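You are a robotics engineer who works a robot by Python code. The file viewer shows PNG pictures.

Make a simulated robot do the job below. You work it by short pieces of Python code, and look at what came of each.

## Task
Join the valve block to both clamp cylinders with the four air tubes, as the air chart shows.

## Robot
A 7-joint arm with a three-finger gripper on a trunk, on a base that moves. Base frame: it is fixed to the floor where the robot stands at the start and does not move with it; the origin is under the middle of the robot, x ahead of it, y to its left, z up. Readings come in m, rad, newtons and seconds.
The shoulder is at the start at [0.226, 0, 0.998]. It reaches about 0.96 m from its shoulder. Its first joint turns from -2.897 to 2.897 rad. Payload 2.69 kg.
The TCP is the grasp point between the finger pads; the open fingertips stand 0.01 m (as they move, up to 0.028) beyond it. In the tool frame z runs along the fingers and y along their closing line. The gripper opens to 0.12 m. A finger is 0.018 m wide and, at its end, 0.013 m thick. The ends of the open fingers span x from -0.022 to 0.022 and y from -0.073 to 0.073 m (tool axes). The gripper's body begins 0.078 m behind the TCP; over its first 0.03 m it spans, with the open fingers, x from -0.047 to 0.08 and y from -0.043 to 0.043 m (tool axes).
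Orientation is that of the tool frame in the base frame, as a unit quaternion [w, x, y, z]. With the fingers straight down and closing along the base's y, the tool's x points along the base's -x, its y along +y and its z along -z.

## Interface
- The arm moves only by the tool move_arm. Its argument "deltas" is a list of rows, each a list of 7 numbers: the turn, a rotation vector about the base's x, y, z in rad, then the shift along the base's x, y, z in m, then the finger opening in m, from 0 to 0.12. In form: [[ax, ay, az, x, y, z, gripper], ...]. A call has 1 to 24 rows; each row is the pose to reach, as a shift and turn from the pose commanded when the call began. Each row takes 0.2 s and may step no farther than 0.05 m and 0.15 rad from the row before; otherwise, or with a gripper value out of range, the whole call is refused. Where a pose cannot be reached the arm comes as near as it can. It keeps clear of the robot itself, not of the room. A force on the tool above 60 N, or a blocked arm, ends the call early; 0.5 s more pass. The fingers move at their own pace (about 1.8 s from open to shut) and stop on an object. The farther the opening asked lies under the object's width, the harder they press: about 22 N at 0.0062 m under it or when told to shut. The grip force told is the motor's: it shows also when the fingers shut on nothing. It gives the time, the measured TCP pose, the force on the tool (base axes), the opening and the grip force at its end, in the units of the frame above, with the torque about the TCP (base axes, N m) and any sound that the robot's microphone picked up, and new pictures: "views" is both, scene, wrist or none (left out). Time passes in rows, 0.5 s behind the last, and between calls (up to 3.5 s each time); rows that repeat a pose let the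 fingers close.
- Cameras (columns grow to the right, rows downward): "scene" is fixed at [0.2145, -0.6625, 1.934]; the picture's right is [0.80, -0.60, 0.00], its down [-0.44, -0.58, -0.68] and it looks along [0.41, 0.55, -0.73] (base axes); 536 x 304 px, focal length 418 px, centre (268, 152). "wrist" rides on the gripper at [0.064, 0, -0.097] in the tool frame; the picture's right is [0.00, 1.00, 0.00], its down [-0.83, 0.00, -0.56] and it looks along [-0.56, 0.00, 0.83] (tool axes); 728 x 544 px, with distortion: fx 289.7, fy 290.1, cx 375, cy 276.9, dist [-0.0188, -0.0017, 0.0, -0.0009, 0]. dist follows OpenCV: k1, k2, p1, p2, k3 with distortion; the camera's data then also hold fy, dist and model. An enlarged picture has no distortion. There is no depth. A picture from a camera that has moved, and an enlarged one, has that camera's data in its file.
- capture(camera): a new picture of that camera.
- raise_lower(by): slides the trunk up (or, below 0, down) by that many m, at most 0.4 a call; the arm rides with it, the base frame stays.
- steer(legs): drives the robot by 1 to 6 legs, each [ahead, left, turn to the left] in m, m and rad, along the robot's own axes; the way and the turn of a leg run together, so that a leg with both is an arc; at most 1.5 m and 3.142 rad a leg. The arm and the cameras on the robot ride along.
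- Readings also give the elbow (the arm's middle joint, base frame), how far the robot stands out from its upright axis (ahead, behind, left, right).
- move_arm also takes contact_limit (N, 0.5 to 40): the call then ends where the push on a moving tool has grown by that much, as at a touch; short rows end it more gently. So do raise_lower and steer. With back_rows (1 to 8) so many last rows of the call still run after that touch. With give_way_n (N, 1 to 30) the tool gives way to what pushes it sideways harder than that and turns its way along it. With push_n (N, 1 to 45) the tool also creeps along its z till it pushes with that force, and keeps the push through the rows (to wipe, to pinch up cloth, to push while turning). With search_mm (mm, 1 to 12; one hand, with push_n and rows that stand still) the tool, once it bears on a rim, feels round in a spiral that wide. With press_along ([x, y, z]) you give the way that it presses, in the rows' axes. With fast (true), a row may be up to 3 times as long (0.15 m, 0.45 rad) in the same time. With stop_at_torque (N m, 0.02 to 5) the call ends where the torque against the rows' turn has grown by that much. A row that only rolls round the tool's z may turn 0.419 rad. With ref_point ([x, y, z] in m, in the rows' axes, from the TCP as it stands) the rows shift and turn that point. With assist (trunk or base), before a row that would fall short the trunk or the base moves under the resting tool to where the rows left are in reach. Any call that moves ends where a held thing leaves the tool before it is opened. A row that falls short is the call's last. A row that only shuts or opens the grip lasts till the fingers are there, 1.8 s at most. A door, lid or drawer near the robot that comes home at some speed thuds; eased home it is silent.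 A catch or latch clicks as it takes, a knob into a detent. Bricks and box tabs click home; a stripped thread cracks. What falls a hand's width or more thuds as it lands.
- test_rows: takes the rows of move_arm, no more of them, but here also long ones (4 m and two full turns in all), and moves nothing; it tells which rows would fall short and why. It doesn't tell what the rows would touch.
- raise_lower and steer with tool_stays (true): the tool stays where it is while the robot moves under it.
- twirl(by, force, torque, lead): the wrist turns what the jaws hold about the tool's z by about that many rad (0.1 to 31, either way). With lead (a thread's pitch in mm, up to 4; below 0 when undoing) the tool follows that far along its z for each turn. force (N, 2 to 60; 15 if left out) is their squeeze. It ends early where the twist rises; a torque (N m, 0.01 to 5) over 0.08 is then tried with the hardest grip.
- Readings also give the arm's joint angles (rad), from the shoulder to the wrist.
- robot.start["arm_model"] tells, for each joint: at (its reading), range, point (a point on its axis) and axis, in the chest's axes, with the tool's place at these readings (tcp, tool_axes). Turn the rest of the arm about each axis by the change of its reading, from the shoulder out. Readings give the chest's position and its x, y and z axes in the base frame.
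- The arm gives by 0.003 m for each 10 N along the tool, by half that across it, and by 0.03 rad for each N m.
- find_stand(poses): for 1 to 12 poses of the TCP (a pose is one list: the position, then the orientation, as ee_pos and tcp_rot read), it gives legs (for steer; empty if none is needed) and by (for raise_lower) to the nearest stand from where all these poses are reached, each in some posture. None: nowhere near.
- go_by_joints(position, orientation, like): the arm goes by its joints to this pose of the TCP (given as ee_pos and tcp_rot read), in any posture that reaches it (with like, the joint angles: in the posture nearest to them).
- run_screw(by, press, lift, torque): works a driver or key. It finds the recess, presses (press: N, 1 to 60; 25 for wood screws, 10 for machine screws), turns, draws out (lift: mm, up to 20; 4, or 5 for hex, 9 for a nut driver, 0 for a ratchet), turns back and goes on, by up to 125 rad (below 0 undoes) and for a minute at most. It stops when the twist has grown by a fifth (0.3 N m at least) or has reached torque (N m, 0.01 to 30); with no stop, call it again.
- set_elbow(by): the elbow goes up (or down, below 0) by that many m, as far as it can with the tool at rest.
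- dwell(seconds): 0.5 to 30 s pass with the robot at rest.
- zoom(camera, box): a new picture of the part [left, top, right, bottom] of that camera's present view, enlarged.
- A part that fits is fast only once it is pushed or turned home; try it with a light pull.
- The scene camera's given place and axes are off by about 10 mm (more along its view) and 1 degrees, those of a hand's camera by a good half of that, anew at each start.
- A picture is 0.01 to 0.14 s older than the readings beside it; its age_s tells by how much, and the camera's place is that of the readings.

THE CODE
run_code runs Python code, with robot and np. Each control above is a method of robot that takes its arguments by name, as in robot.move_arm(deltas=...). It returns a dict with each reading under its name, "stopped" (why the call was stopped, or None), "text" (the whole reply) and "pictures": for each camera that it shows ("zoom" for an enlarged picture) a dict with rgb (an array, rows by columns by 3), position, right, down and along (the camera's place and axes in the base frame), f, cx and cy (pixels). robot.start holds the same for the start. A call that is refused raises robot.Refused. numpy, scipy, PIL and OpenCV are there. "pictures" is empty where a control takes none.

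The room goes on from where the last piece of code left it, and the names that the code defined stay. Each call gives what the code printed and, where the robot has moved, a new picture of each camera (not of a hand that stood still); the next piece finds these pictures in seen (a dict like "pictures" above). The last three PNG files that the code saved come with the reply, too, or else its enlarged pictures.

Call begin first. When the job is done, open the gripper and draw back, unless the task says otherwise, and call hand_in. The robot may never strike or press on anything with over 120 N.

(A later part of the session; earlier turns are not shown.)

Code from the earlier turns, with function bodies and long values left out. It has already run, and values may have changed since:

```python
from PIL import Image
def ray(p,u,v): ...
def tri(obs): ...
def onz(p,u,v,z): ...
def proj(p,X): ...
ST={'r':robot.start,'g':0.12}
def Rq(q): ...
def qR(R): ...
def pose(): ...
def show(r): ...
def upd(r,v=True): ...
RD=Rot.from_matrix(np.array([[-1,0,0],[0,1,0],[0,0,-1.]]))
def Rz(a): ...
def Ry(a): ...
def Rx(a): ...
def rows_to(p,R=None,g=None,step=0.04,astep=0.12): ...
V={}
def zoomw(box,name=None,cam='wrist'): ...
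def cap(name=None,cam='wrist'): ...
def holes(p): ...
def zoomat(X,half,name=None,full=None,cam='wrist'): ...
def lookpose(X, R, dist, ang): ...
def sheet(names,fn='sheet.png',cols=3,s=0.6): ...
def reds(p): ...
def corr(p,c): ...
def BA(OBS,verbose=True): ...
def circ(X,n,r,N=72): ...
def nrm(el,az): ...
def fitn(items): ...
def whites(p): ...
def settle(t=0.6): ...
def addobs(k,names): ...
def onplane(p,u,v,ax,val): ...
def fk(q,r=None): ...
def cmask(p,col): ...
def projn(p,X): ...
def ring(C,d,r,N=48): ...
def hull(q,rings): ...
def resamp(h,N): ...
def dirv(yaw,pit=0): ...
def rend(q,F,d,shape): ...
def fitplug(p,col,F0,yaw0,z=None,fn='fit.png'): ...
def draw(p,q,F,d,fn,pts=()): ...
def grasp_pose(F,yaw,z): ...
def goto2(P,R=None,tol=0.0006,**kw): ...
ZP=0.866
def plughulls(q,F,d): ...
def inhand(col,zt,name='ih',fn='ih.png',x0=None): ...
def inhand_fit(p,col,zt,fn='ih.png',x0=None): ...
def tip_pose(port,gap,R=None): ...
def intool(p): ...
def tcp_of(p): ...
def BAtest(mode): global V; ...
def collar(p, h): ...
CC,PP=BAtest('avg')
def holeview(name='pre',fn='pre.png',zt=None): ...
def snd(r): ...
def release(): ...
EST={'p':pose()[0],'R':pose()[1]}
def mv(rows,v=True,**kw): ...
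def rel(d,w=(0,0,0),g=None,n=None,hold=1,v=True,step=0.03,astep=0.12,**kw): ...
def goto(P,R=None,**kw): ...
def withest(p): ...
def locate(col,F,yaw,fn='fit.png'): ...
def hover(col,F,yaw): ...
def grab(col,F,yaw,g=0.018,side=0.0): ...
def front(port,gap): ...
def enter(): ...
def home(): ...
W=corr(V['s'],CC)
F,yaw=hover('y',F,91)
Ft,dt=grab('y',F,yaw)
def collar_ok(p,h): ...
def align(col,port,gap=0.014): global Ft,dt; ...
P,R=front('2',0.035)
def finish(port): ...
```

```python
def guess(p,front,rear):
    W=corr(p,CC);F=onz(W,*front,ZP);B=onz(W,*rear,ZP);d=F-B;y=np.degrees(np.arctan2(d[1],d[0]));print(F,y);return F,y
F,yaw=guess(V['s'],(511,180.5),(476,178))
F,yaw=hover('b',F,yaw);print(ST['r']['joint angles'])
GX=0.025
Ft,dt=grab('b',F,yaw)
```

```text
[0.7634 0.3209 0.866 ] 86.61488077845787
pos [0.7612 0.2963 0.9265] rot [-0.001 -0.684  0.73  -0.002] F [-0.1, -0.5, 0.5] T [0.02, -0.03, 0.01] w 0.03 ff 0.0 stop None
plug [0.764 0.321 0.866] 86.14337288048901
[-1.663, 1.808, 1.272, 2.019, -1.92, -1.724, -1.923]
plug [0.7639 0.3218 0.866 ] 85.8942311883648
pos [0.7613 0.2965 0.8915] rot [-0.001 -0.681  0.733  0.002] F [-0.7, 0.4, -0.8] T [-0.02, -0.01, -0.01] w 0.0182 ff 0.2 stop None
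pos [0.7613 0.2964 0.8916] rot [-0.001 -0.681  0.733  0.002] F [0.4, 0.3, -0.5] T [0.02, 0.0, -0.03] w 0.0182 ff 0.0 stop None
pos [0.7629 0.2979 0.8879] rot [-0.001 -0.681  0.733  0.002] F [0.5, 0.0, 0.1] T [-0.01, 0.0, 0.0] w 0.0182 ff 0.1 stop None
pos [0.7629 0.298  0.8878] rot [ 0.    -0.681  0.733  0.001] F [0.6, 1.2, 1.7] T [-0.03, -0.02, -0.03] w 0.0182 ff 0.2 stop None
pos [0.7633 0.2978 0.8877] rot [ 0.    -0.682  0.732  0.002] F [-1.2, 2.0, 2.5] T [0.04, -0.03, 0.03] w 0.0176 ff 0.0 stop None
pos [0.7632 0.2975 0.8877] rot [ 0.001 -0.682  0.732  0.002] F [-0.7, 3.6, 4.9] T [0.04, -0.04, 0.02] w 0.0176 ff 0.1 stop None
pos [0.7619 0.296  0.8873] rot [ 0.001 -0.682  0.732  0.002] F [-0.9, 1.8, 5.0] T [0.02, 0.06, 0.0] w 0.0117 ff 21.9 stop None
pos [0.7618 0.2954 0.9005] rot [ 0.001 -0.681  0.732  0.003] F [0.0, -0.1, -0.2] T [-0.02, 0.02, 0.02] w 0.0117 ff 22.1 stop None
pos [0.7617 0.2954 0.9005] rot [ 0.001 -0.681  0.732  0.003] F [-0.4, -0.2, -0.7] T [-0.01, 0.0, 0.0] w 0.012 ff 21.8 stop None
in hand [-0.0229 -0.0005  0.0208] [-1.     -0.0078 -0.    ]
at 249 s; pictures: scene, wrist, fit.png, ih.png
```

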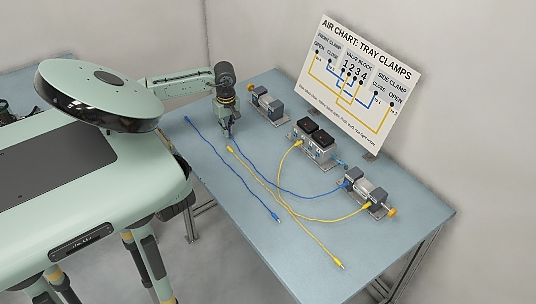

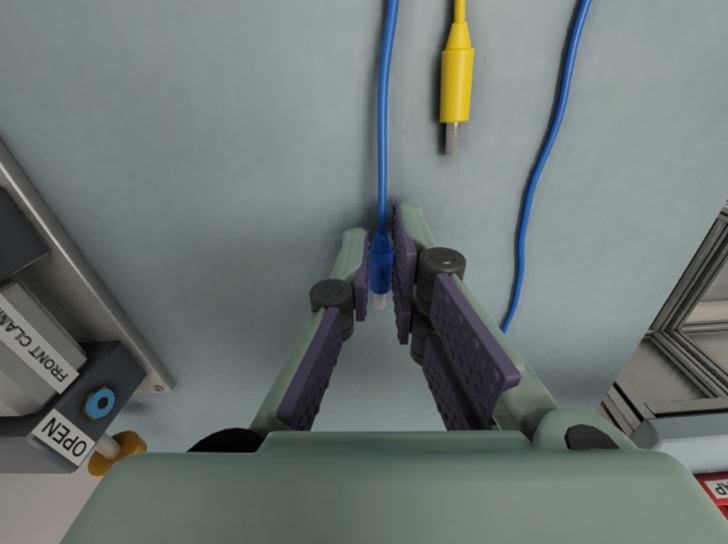

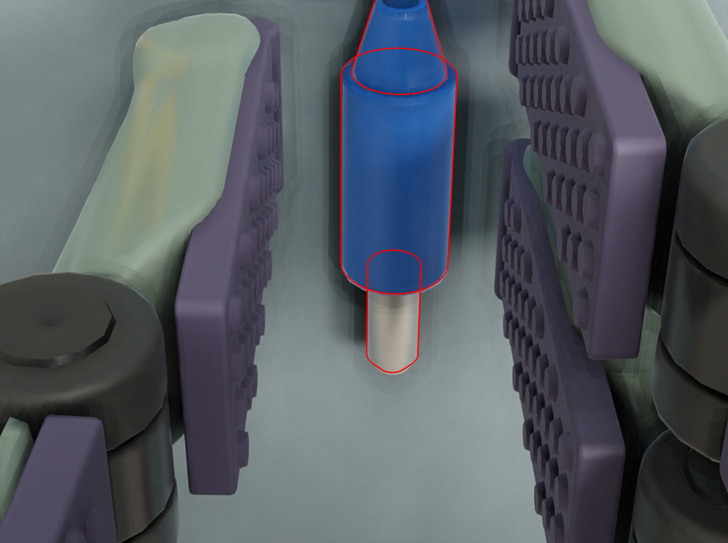

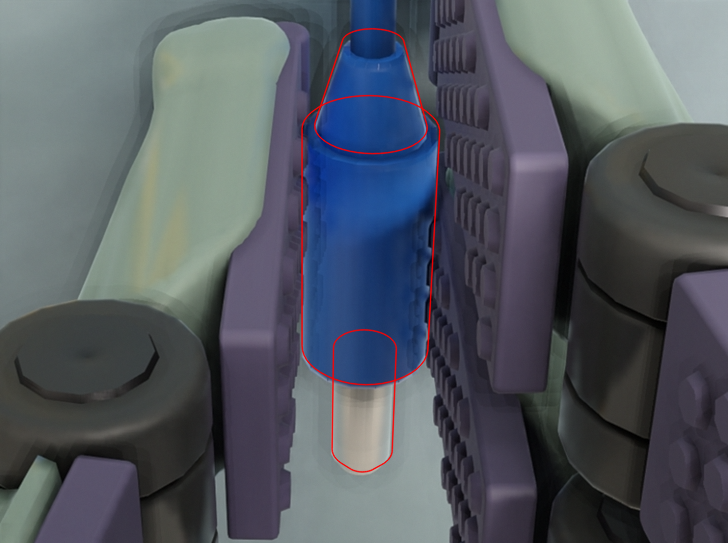

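```python
goto([0.775,0.28,0.94],step=0.015)
goto([0.82,0.21,0.945],Rz(10)*RD,step=0.015,astep=0.1)
P,R=front('1',0.035)
goto(P+[0,0,0.012],R,step=0.012,astep=0.1)
e=align('b','1')
```

```text
pos [0.7759 0.2795 0.9407] rot [ 0.001 -0.681  0.732  0.003] F [0.1, -0.2, -0.6] T [0.0, -0.01, 0.02] w 0.012 ff 21.4 stop None
pos [0.8191 0.2111 0.9442] rot [ 0.001 -0.088  0.996  0.001] F [0.4, 0.1, -0.5] T [0.02, 0.05, 0.0] w 0.0115 ff 21.5 stop None
pos [0.8641 0.1242 0.9373] rot [-0.002 -0.002  1.     0.   ] F [0.0, 0.1, 0.1] T [0.0, 0.01, 0.0] w 0.0115 ff 21.4 stop None
pos [0.8841 0.1239 0.9259] rot [-0.001 -0.002  1.     0.   ] F [-0.7, 0.1, 1.1] T [0.01, 0.01, -0.01] w 0.0115 ff 21.8 stop None
in hand now [-0.0231 -0.0006  0.0208] [-0.9999 -0.0141 -0.    ] shift [-0.0002 -0.0001  0.    ]
hole-tip [-0.0143 -0.001  -0.0006] est z -0.00012256796986853669
collar sym True
pos [0.8892 0.1228 0.9252] rot [-0.001 -0.002  1.    -0.001] F [0.3, -0.1, -0.3] T [-0.01, 0.04, 0.01] w 0.0115 ff 22.6 stop None
hole-tip [-0.008   0.0008 -0.0008] est z -0.0005066932279762515
at 259 s; pictures: scene, wrist, ih.png, pre.png
```

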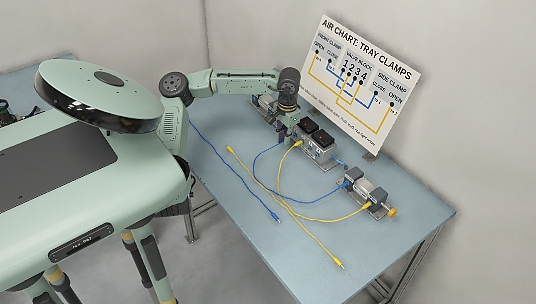

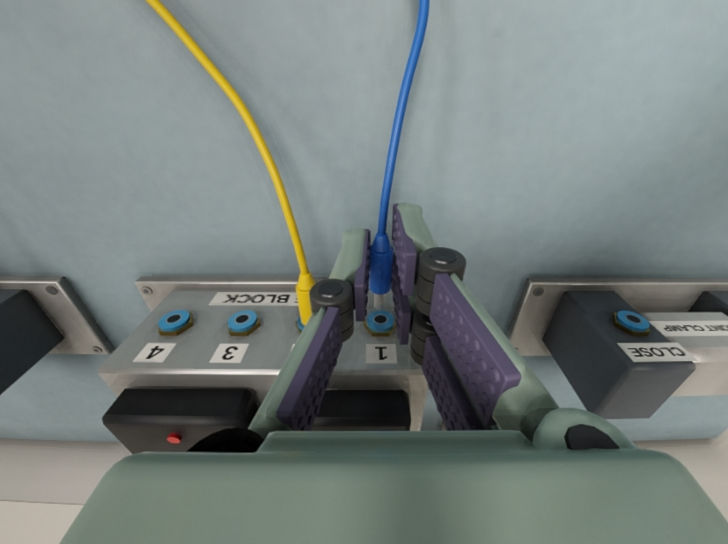

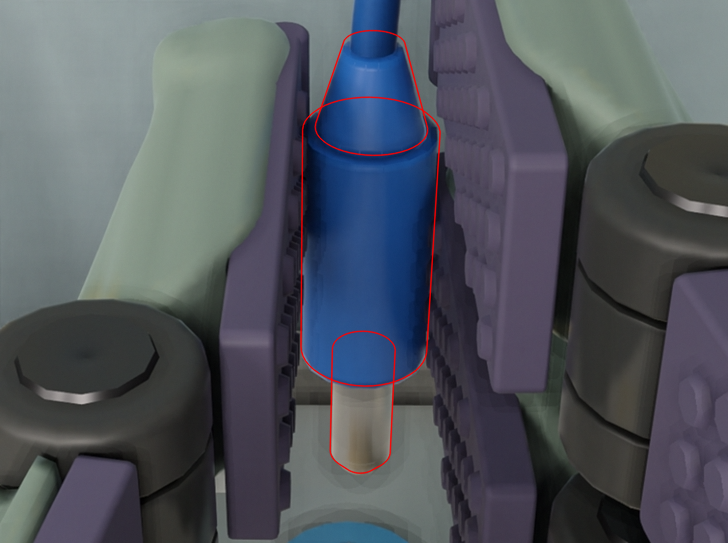

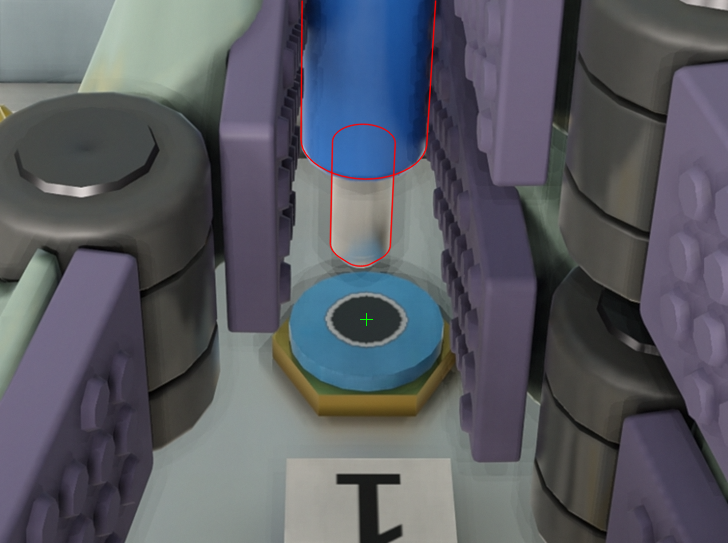

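```python
rel([0.001,0.0005,0],hold=1)
if finish('1'):
    goto([0.76,0.2,1.03],RD,g=0.08);settle();cap('s')
```

```text
pos [0.8892 0.1228 0.9252] rot [-0.001 -0.002  1.    -0.001] F [0.3, -0.3, 0.3] T [0.01, -0.02, 0.02] w 0.0119 ff 22.1 stop None
pos [0.9035 0.1234 0.9266] rot [ 0.003 -0.003  1.     0.001] F [3.1, 1.4, 1.9] T [0.01, -0.14, 0.01] w 0.0119 ff 21.7 stop stopped in row 16: the force on the tool changed by as much as was asked; the commanded pose now lies on the row's line, as far along as the tool got
depth 0.004703960074294411 went 0.013355159445478937
0.9036 [-2.2, 2.3, 3.0] 0.0119
0.9055 [-2.7, 0.4, 2.3] 0.0119
0.9053 [-6.5, 0.2, 3.3] 0.0119
0.9065 [-8.7, 0.3, 2.0] 0.0119
0.9076 [-10.7, 2.2, 3.5] 0.0119
0.9081 [-12.5, 2.0, 1.8] 0.0119
0.911 [-10.4, 1.5, 2.3] 0.0119
['heard: snap']
0.9116 [-9.7, 2.5, 2.6] 0.0119
0.912 [-13.4, -0.2, 2.2] 0.0119
0.9123 [-18.8, 0.2, 2.9] 0.0119
pull 0.9121 [-3.3, -0.6, -0.4]
pull 0.912 [-0.2, -1.3, -0.7]
pull 0.9118 [3.7, 1.0, 0.3]
pull 0.9117 [7.6, 1.0, 0.7]
pos [0.9118 0.1245 0.9258] rot [ 0.002 -0.004  1.     0.   ] F [4.9, 1.0, -0.2] T [0.0, -0.09, 0.05] w 0.0119 ff 21.7 stop None
held True
pos [0.9118 0.1245 0.9258] rot [ 0.002 -0.004  1.     0.   ] F [0.4, 0.3, 0.0] T [-0.02, -0.01, 0.0] w 0.0218 ff 0.0 stop None
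pos [0.8987 0.124  0.998 ] rot [ 0.002 -0.004  1.     0.001] F [0.3, -0.4, 0.1] T [-0.01, -0.02, -0.01] w 0.0218 ff 0.1 stop None
pos [0.7594 0.199  1.0301] rot [-0.002 -0.001  1.    -0.002] F [-0.2, 0.2, -0.9] T [-0.01, -0.01, -0.03] w 0.0798 ff 0.1 stop None
at 280 s; pictures: scene, wrist, ent.png, in0.png, done.png
```

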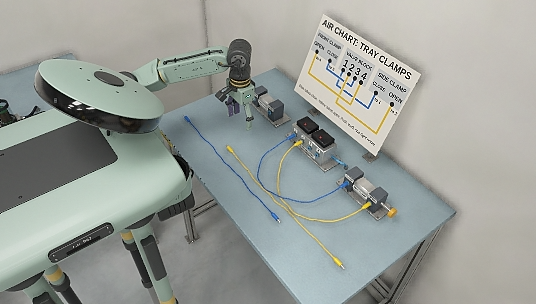

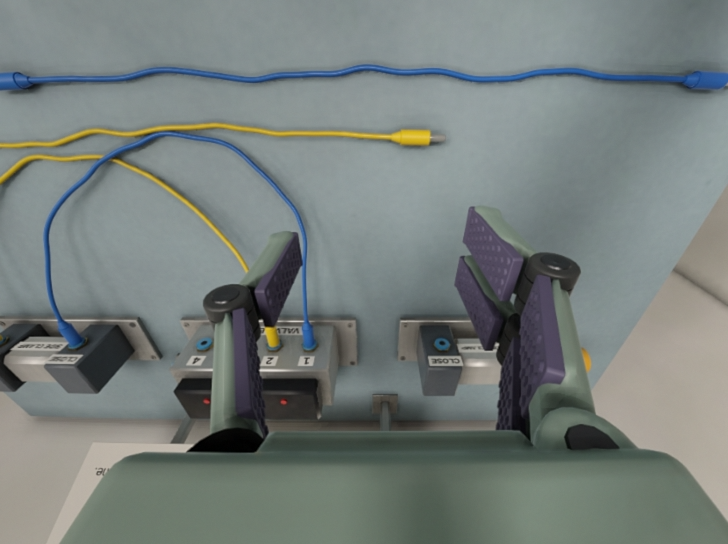

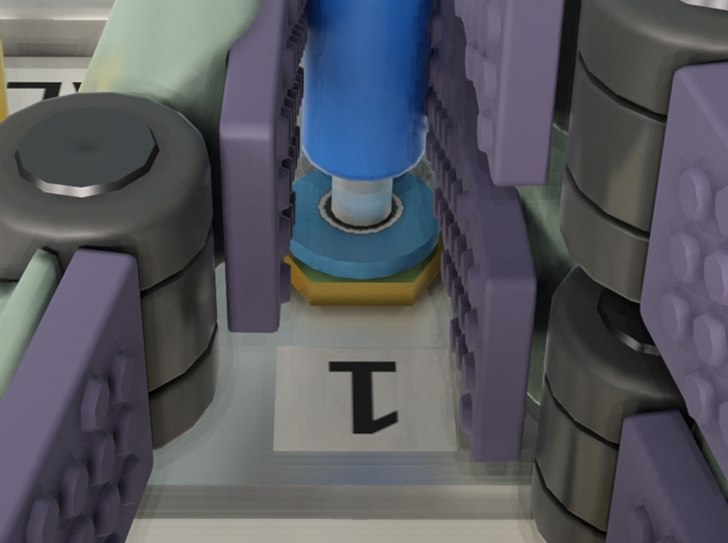

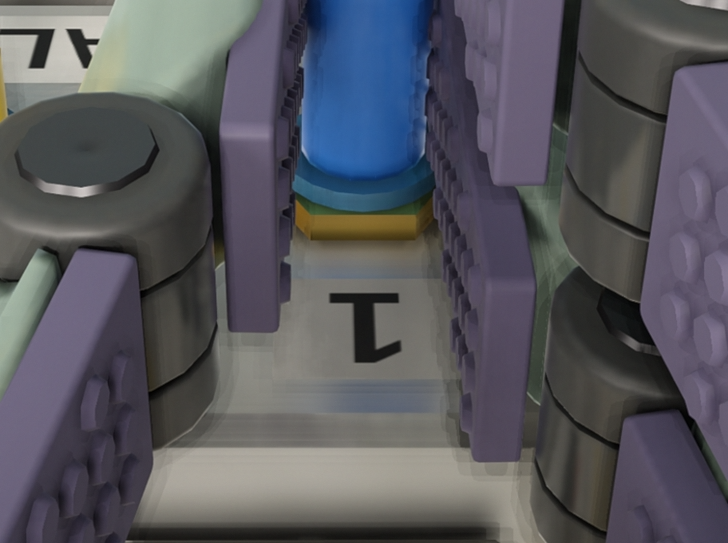

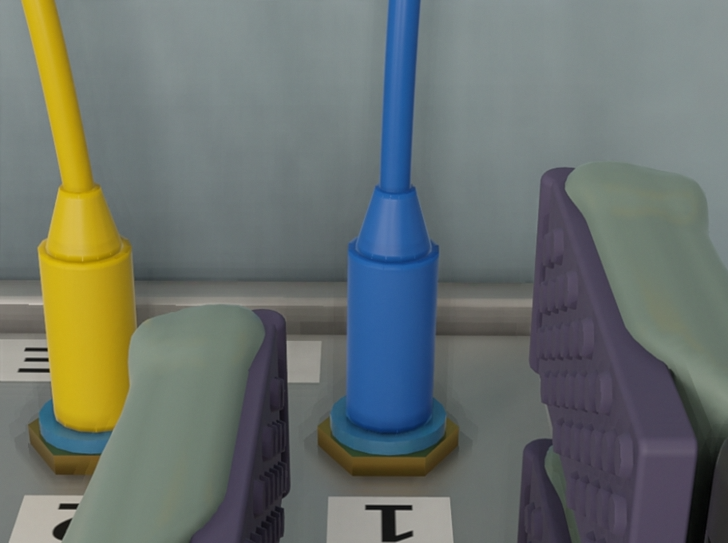

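```python
goto([0.74,-0.25,1.0],RD,g=0.03)
F,yaw=hover('y',np.array([0.737,-0.337,ZP]),-88);print(ST['r']['joint angles'])
GX=0.0245
Ft,dt=grab('y',F,yaw)
```

```text
pos [ 0.7397 -0.2483  0.9999] rot [-0.003 -0.001  1.     0.   ] F [0.0, 0.4, -0.3] T [-0.01, 0.0, 0.03] w 0.0297 ff 0.1 stop None
pos [ 0.736  -0.3138  0.924 ] rot [-0.001  0.695  0.719  0.   ] F [0.2, 0.0, 0.3] T [-0.01, 0.0, -0.01] w 0.0297 ff 0.0 stop None
plug [ 0.7372 -0.3366  0.866 ] -89.28495496656947
[-0.033, 1.792, 1.339, 1.759, -1.84, -1.751, -0.237]
plug [ 0.737  -0.3376  0.866 ] -89.21453727949887
pos [ 0.7359 -0.3119  0.8889] rot [-0.001  0.702  0.712 -0.001] F [-0.4, 0.1, 0.0] T [0.0, 0.05, 0.0] w 0.0176 ff 0.0 stop None
pos [ 0.7357 -0.3127  0.8905] rot [-0.001  0.703  0.711 -0.001] F [0.0, 0.5, 0.6] T [0.02, 0.03, -0.01] w 0.0176 ff 0.0 stop None
pos [ 0.7359 -0.3121  0.8882] rot [-0.001  0.703  0.711 -0.001] F [0.6, 0.2, -0.4] T [0.0, 0.02, 0.01] w 0.0176 ff 0.0 stop None
pos [ 0.7359 -0.3121  0.8878] rot [-0.001  0.702  0.712  0.   ] F [-0.1, -0.6, 1.2] T [-0.04, -0.05, 0.03] w 0.0176 ff 0.0 stop None
pos [ 0.7359 -0.3121  0.8877] rot [-0.001  0.702  0.712  0.   ] F [0.5, 0.5, 3.3] T [-0.05, -0.06, 0.0] w 0.0176 ff 0.1 stop None
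pos [ 0.7359 -0.312   0.8877] rot [-0.001  0.702  0.712  0.001] F [0.4, 0.1, 5.1] T [0.02, 0.01, 0.01] w 0.0172 ff 0.0 stop None
pos [ 0.7358 -0.3115  0.8861] rot [-0.001  0.702  0.712  0.001] F [-2.6, 1.9, 4.5] T [0.02, 0.01, 0.01] w 0.0121 ff 21.9 stop None
pos [ 0.7364 -0.3134  0.8986] rot [-0.001  0.702  0.712  0.001] F [0.0, 0.5, 0.2] T [-0.01, -0.02, -0.02] w 0.0121 ff 21.5 stop None
pos [ 0.7363 -0.3134  0.8984] rot [-0.001  0.702  0.712  0.001] F [0.0, -0.2, -0.2] T [0.01, 0.01, -0.01] w 0.0121 ff 21.7 stop None
in hand [-0.025  -0.0006  0.0208] [-1.     -0.0082 -0.    ]
at 300 s; pictures: scene, wrist, fit.png, ih.png
```

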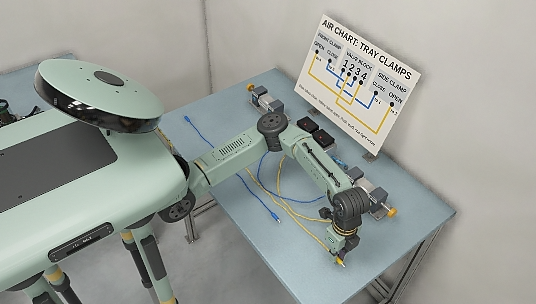

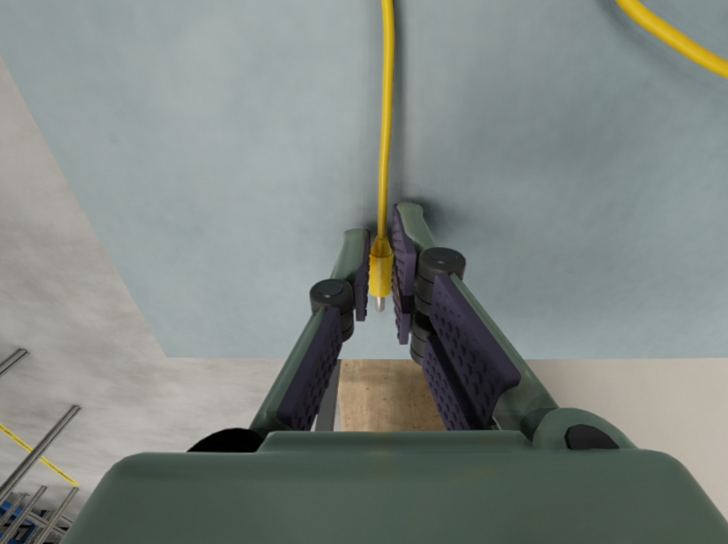

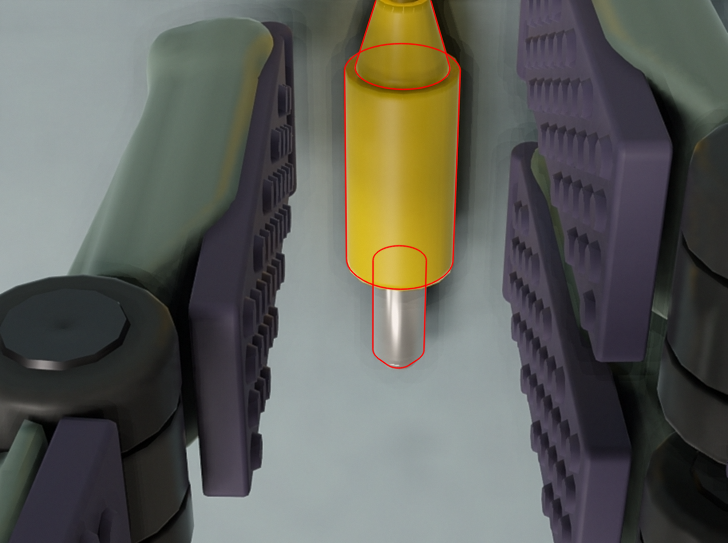

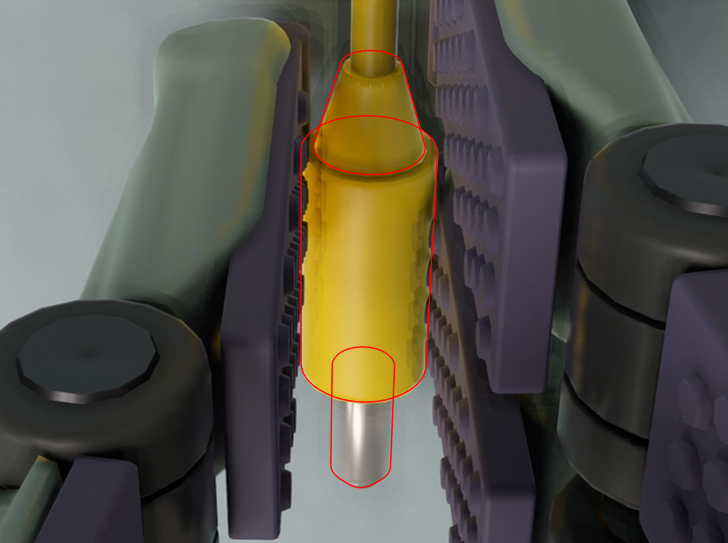

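```python
goto([0.74,-0.29,0.94],step=0.015)
goto([0.77,-0.16,0.965],Rz(-65)*RD,step=0.015,astep=0.1)
cap('m1','scene')
goto([0.82,-0.04,0.965],Rz(-25)*RD,step=0.015,astep=0.1)
P,R=front('4',0.035)
goto(P+[0,0,0.02],R,step=0.012,astep=0.1)
zoomw([170,90,400,280],'m2','scene')
```

```text
pos [ 0.7409 -0.2915  0.9399] rot [-0.001  0.702  0.712  0.001] F [-1.3, -0.9, 1.4] T [0.0, -0.03, 0.02] w 0.0121 ff 21.6 stop None
pos [ 0.7701 -0.1606  0.9659] rot [0.002 0.539 0.842 0.001] F [0.2, 0.2, -0.1] T [0.03, 0.0, -0.05] w 0.0121 ff 21.8 stop None
pos [ 0.8193 -0.0404  0.964 ] rot [0.    0.216 0.976 0.001] F [0.3, 0.2, 0.1] T [-0.05, 0.02, 0.01] w 0.0121 ff 22.0 stop None
pos [0.862  0.0053 0.9465] rot [ 0.003 -0.004  1.    -0.001] F [0.1, -0.5, 0.6] T [0.03, 0.0, 0.0] w 0.0121 ff 21.6 stop None
at 308 s; pictures: scene, wrist, 454_zoom.png
```

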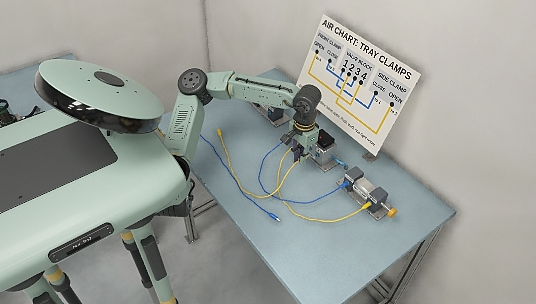

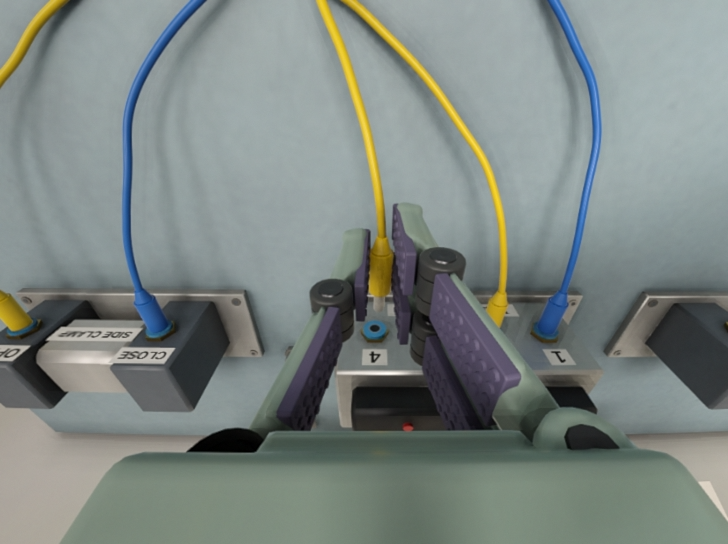

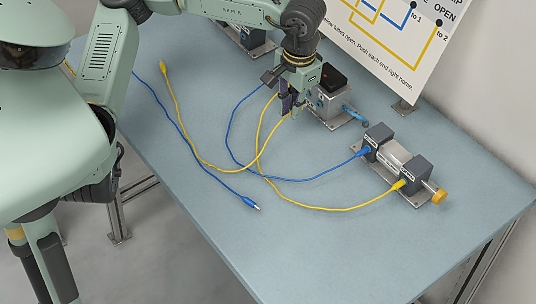

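```python
ZINS=0.9265
P,R=front('4',0.025);goto(P+[0,0,0.004],R,step=0.01)
e=align('y','4')
```

```text
pos [0.8726 0.0046 0.9314] rot [ 0.002 -0.002  1.     0.001] F [0.1, -0.5, 0.0] T [0.01, -0.03, -0.05] w 0.0121 ff 22.3 stop None
pos [0.8827 0.0042 0.9269] rot [ 0.    -0.004  1.     0.   ] F [-0.8, 0.6, -0.5] T [-0.01, 0.0, -0.01] w 0.0121 ff 21.8 stop None
in hand now [-0.0249 -0.0011  0.0208] [-0.9995 -0.0331 -0.    ] shift [ 0.0001 -0.0005  0.    ]
hole-tip [-0.013   0.0001  0.0009] est z 6.774024670419543e-05
collar sym True
pos [0.8874 0.0042 0.9269] rot [ 0.    -0.004  1.    -0.001] F [-0.2, -1.2, 0.1] T [0.01, 0.0, 0.0] w 0.0121 ff 21.5 stop None
hole-tip [-0.0083  0.0003 -0.0004] est z -0.0005823241879332475
at 312 s; pictures: scene, wrist, ih.png, pre.png
```

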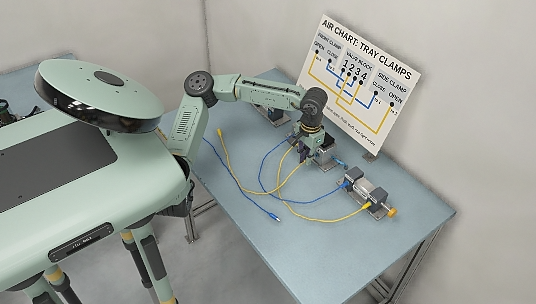

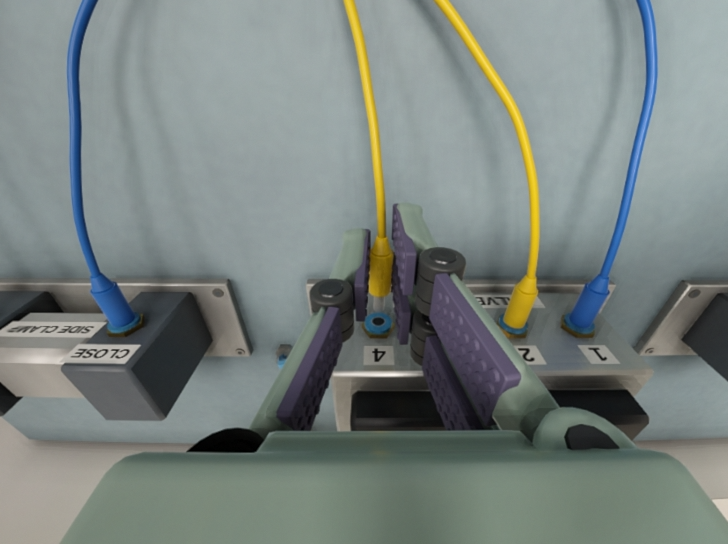

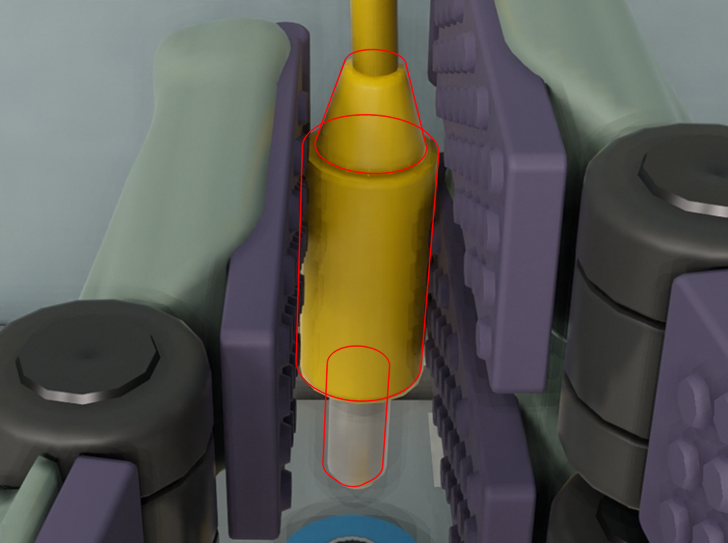

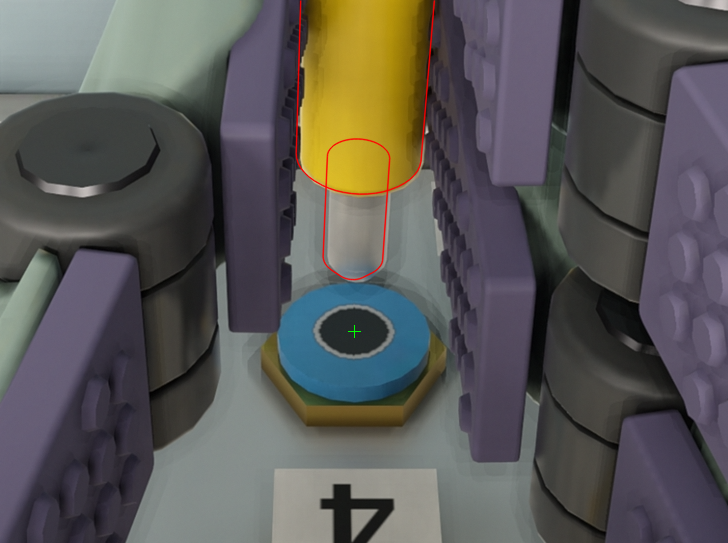

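```python
rel([0.001,0,0],hold=1)
if finish('4'):
    goto([0.74,0.25,1.03],RD,g=0.08);settle();cap('s')
```

```text
pos [0.889  0.0044 0.9259] rot [ 0.    -0.004  1.    -0.001] F [-0.2, 0.5, -0.3] T [-0.03, 0.01, -0.01] w 0.0121 ff 22.5 stop None
pos [0.9024 0.0039 0.9262] rot [ 0.001 -0.004  1.    -0.001] F [3.1, 0.6, -0.6] T [0.0, -0.05, 0.01] w 0.0121 ff 21.7 stop stopped in row 16: the force on the tool changed by as much as was asked; the commanded pose now lies on the row's line, as far along as the tool got
depth 0.005034557723696986 went 0.013484710784250176
0.9025 [1.4, 0.4, 0.8] 0.0121
0.9028 [-3.6, -0.3, 0.8] 0.0121
0.904 [-4.7, 0.1, 0.3] 0.0121
0.9045 [-6.5, 0.4, -0.9] 0.0121
0.9048 [-10.2, -0.7, -0.4] 0.0121
0.9052 [-11.2, 0.1, 2.3] 0.0121
0.906 [-13.5, 0.4, 1.4] 0.0121
0.906 [-13.8, -1.2, -0.4] 0.0121
['heard: snap']
0.9113 [-9.6, -0.4, 0.4] 0.0121
0.9117 [-12.2, 0.1, 0.4] 0.0121
0.9119 [-17.6, 0.0, 1.3] 0.0121
pull 0.9115 [-2.1, -1.5, 0.0]
pull 0.9115 [-0.5, -0.9, -0.4]
pull 0.9113 [7.0, -1.6, -1.1]
pos [0.9115 0.0042 0.9267] rot [-0.001 -0.003  1.     0.   ] F [-3.1, -1.3, 0.3] T [-0.02, 0.03, -0.01] w 0.0121 ff 22.6 stop None
held True
pos [0.9116 0.0045 0.9267] rot [-0.001 -0.003  1.     0.   ] F [0.0, 0.2, -0.2] T [0.01, -0.01, 0.01] w 0.0218 ff 0.1 stop None
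pos [0.898  0.0022 0.9992] rot [-0.001 -0.003  1.     0.   ] F [-0.2, -0.3, -0.5] T [-0.02, 0.02, -0.04] w 0.0218 ff 0.1 stop None
pos [0.7385 0.2501 1.029 ] rot [ 0.002 -0.003  1.     0.   ] F [0.7, 0.4, 0.1] T [-0.02, -0.05, -0.02] w 0.0795 ff 0.1 stop None
at 334 s; pictures: scene, wrist, ent.png, in0.png, done.png
```

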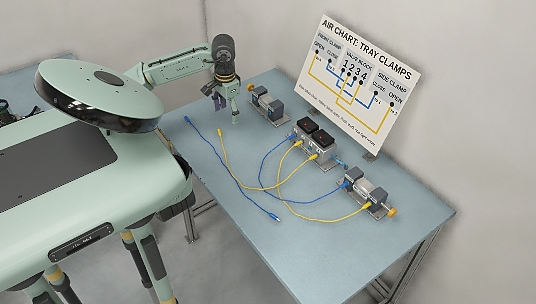

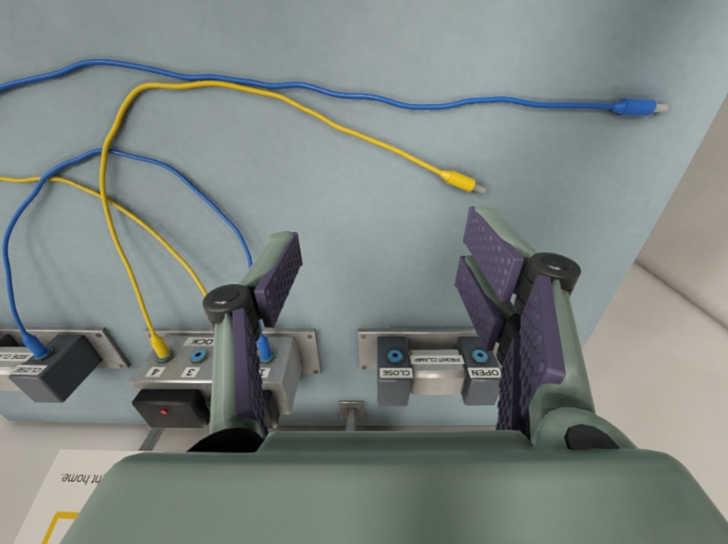

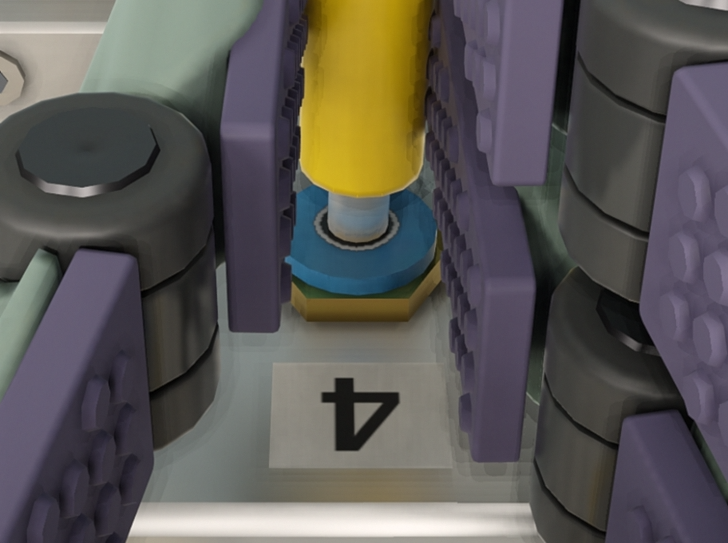

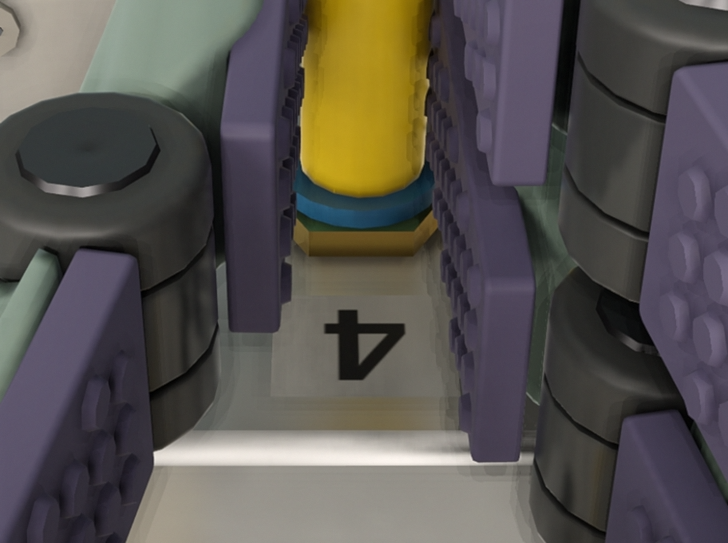

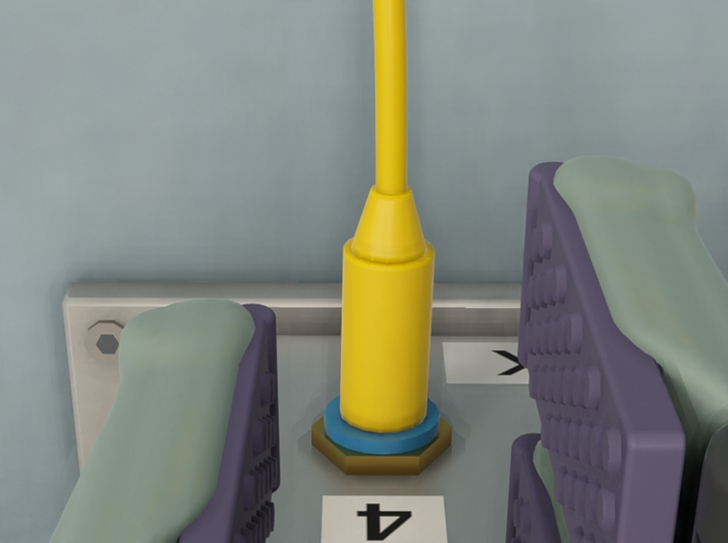

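```python
F,yaw=guess(V['s'],(474,185.5),(441,174))
F,yaw=hover('y',F,yaw);print(ST['r']['joint angles'])
GX=0.025
Ft,dt=grab('y',F,yaw)
```

```text
[0.7484 0.3399 0.866 ] 72.79374868136809
pos [0.7407 0.3181 0.9248] rot [-0.002 -0.594  0.804 -0.003] F [-0.3, -0.3, -0.6] T [0.04, 0.02, -0.03] w 0.0298 ff 0.1 stop None
plug [0.7495 0.3379 0.866 ] 70.01352557992395
[-1.744, 1.805, 1.274, 2.032, -1.922, -1.721, -1.621]
plug [0.7484 0.338  0.866 ] 69.87448128081057
pos [0.7408 0.3141 0.8908] rot [ 0.001 -0.573  0.82   0.003] F [0.3, 0.5, 0.3] T [-0.02, 0.02, -0.02] w 0.018 ff 0.1 stop None
pos [0.7402 0.3142 0.889 ] rot [ 0.001 -0.573  0.82   0.003] F [-0.8, 0.2, -0.3] T [0.05, 0.01, 0.02] w 0.018 ff 0.1 stop None
pos [0.7405 0.3136 0.8873] rot [ 0.001 -0.573  0.82   0.003] F [-0.1, 0.8, 0.1] T [0.01, 0.02, 0.03] w 0.018 ff 0.1 stop None
pos [0.7404 0.3137 0.8868] rot [ 0.001 -0.573  0.82   0.002] F [-0.3, 0.2, 2.2] T [0.0, 0.01, 0.0] w 0.018 ff 0.0 stop None
pos [0.7404 0.3137 0.8868] rot [ 0.001 -0.573  0.82   0.002] F [0.4, 0.1, 3.0] T [-0.05, -0.02, 0.01] w 0.018 ff 0.1 stop None
pos [0.7397 0.3145 0.8875] rot [ 0.001 -0.573  0.82   0.002] F [-0.5, -0.1, 4.9] T [-0.05, 0.0, 0.01] w 0.018 ff 0.0 stop None
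pos [0.7398 0.313  0.8881] rot [ 0.    -0.572  0.82   0.001] F [0.8, 0.0, 4.4] T [0.0, 0.02, -0.03] w 0.0119 ff 21.7 stop None
pos [0.7402 0.3133 0.8991] rot [ 0.    -0.572  0.82   0.001] F [-0.4, -0.3, 0.3] T [0.01, 0.02, 0.01] w 0.0119 ff 21.9 stop None
pos [0.7402 0.3133 0.899 ] rot [ 0.    -0.572  0.82   0.001] F [-0.2, 0.5, 0.3] T [-0.01, -0.04, -0.02] w 0.0119 ff 22.2 stop None
in hand [-0.0248 -0.0007  0.0208] [-0.9998 -0.0187 -0.    ]
at 350 s; pictures: scene, wrist, fit.png, ih.png
```

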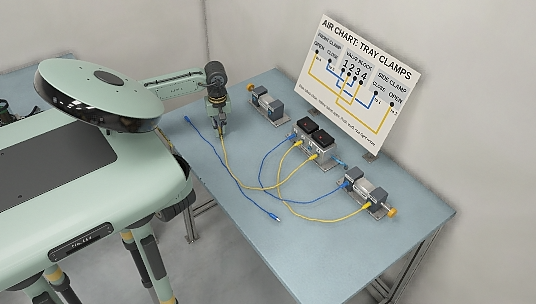

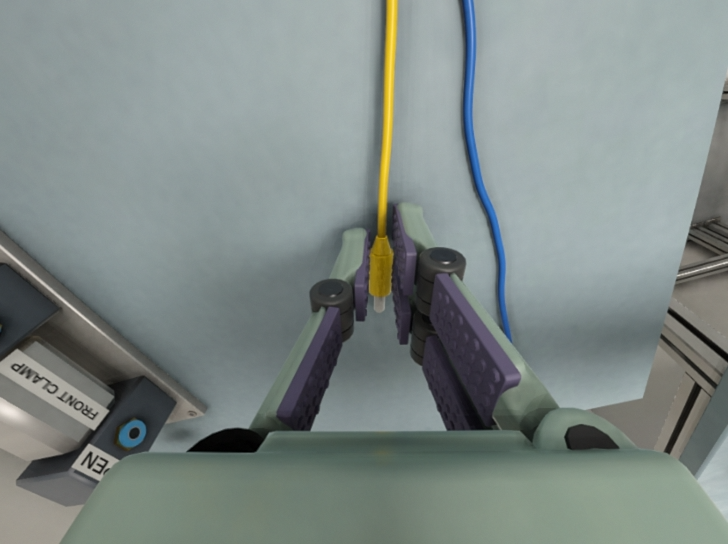

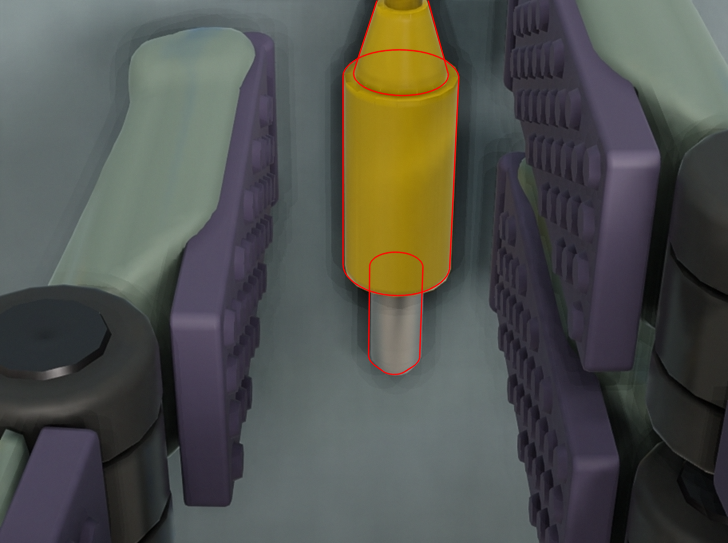

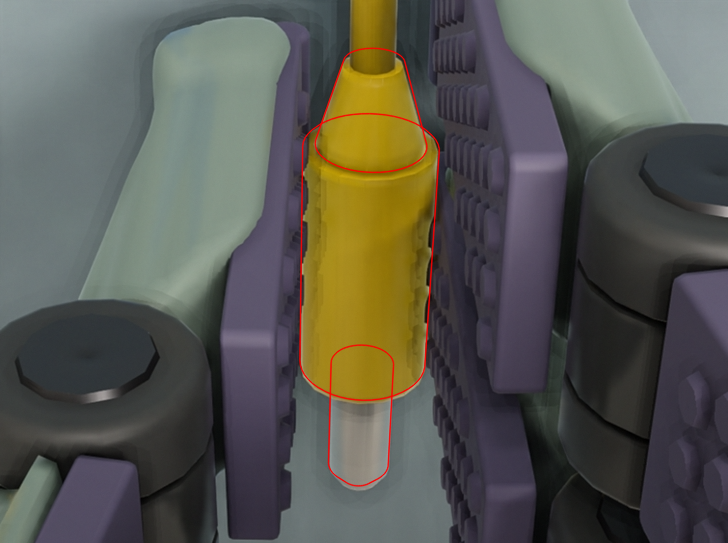

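```python
goto([0.755,0.325,0.935],step=0.015)
P,R=front('FO',0.035)
goto(P+[0,0,0.01],R,step=0.012,astep=0.1)
e=align('y','FO')
```

```text
pos [0.7534 0.3253 0.9354] rot [ 0.    -0.572  0.82   0.001] F [-0.3, 0.3, -0.4] T [0.02, 0.02, 0.01] w 0.0119 ff 22.1 stop None
pos [0.8614 0.3746 0.9383] rot [-0.001 -0.002  1.     0.002] F [0.0, -0.4, -0.6] T [0.05, -0.02, 0.05] w 0.0119 ff 22.1 stop None
pos [0.8819 0.3736 0.9267] rot [ 0.    -0.003  1.    -0.001] F [0.0, -0.1, 0.3] T [-0.02, -0.02, -0.04] w 0.0119 ff 21.8 stop None
in hand now [-0.025  -0.0006  0.0208] [-0.9999 -0.0137 -0.    ] shift [-0.0002  0.0001  0.    ]
hole-tip [-0.0129 -0.0006  0.0005] est z -9.989710020819054e-05
collar sym True
pos [0.8861 0.3731 0.9255] rot [ 0.    -0.003  1.    -0.001] F [0.5, -0.5, -0.2] T [0.02, -0.01, -0.01] w 0.0119 ff 22.1 stop None
hole-tip [-0.0083  0.0011 -0.0006] est z -0.0010200252534682264
at 357 s; pictures: scene, wrist, ih.png, pre.png
```

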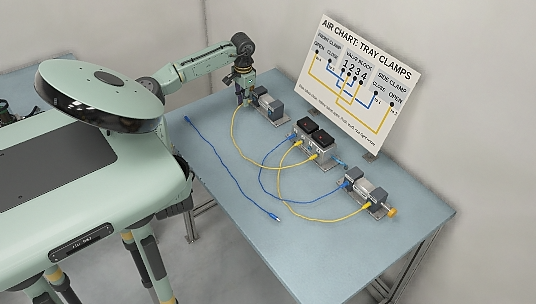

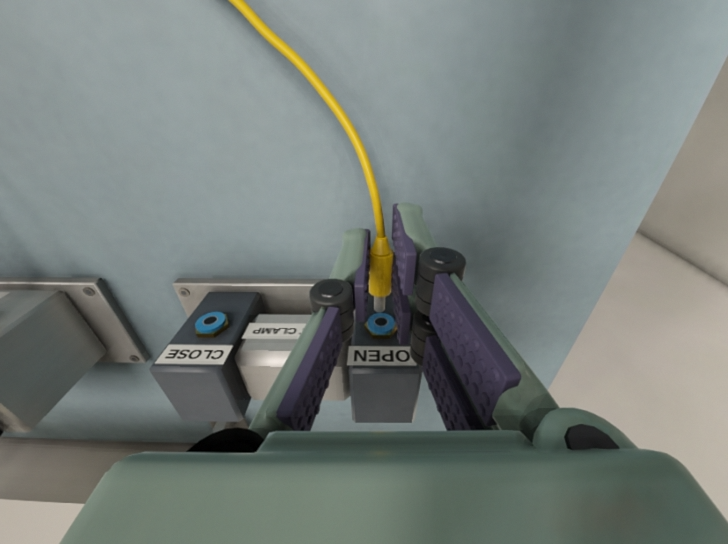

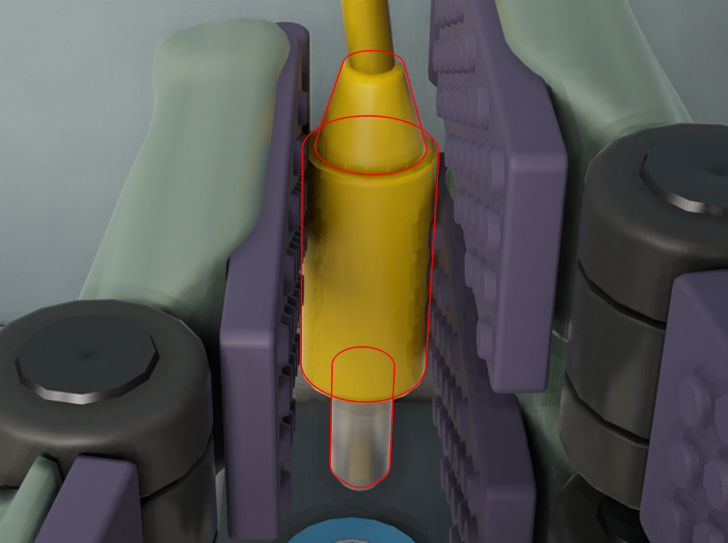

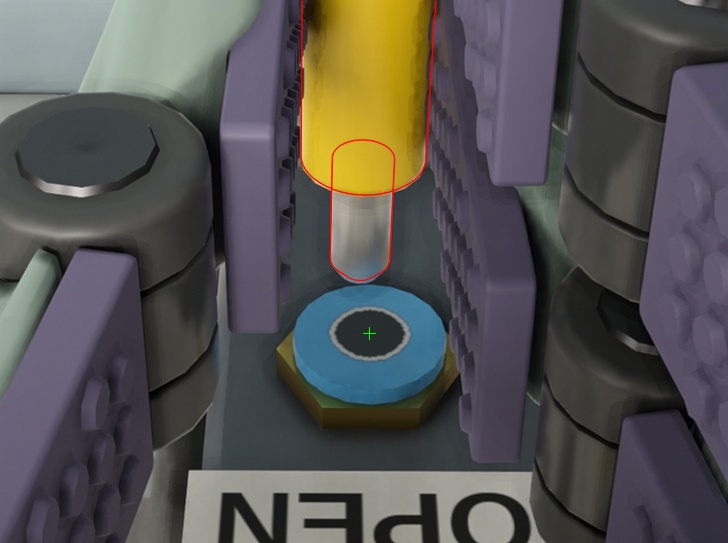

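```python
rel([0.001,0.0008,0.0002],hold=2)
if finish('FO'):
    goto([0.72,-0.05,1.03],RD,g=0.08);settle();cap('s')
```

```text
pos [0.8876 0.3732 0.9261] rot [ 0.    -0.003  1.    -0.002] F [-0.3, -1.3, -0.5] T [0.03, -0.01, -0.03] w 0.0119 ff 21.9 stop None
pos [0.9013 0.3748 0.9261] rot [-0.002 -0.004  1.    -0.002] F [1.9, 0.4, -0.2] T [0.01, -0.07, 0.02] w 0.0119 ff 21.8 stop stopped in row 16: the force on the tool changed by as much as was asked; the commanded pose now lies on the row's line, as far along as the tool got
depth 0.006077476061712939 went 0.013815853514749121
0.9015 [-0.6, 1.1, -2.5] 0.0119
0.901 [-4.2, -0.8, -1.6] 0.0119
0.9041 [-5.7, -1.3, -1.4] 0.0119
0.9043 [-8.7, -0.6, -0.2] 0.0119
0.9049 [-9.9, -2.0, -1.7] 0.0119
0.9052 [-12.5, -0.4, -0.4] 0.0119
0.9088 [-10.3, -0.5, -0.9] 0.0119
['heard: snap']
0.9087 [-9.7, -1.2, -1.1] 0.0119
0.9088 [-12.9, -2.7, -0.3] 0.0119
0.9091 [-19.3, -3.0, 0.1] 0.0119
pull 0.9088 [-2.6, 0.7, -0.3]
pull 0.9094 [2.3, 1.6, -1.8]
pull 0.9093 [6.8, 2.8, 0.0]
pos [0.9094 0.374  0.9271] rot [-0.002 -0.003  1.    -0.002] F [-0.1, 0.6, -0.4] T [0.01, 0.01, 0.04] w 0.0119 ff 22.2 stop None
held True
pos [0.9095 0.3739 0.927 ] rot [-0.002 -0.003  1.    -0.002] F [0.1, -0.3, 0.7] T [-0.01, 0.0, -0.04] w 0.0215 ff 0.1 stop None
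pos [0.8962 0.3744 0.9984] rot [-0.002 -0.004  1.    -0.002] F [0.3, 1.1, -0.3] T [0.01, 0.02, -0.02] w 0.0215 ff 0.1 stop None
pos [ 0.7203 -0.0518  1.0285] rot [0.    0.    1.    0.003] F [0.6, -0.3, 0.2] T [0.01, -0.01, 0.0] w 0.0795 ff 0.1 stop None
at 380 s; pictures: scene, wrist, ent.png, in0.png, done.png
```

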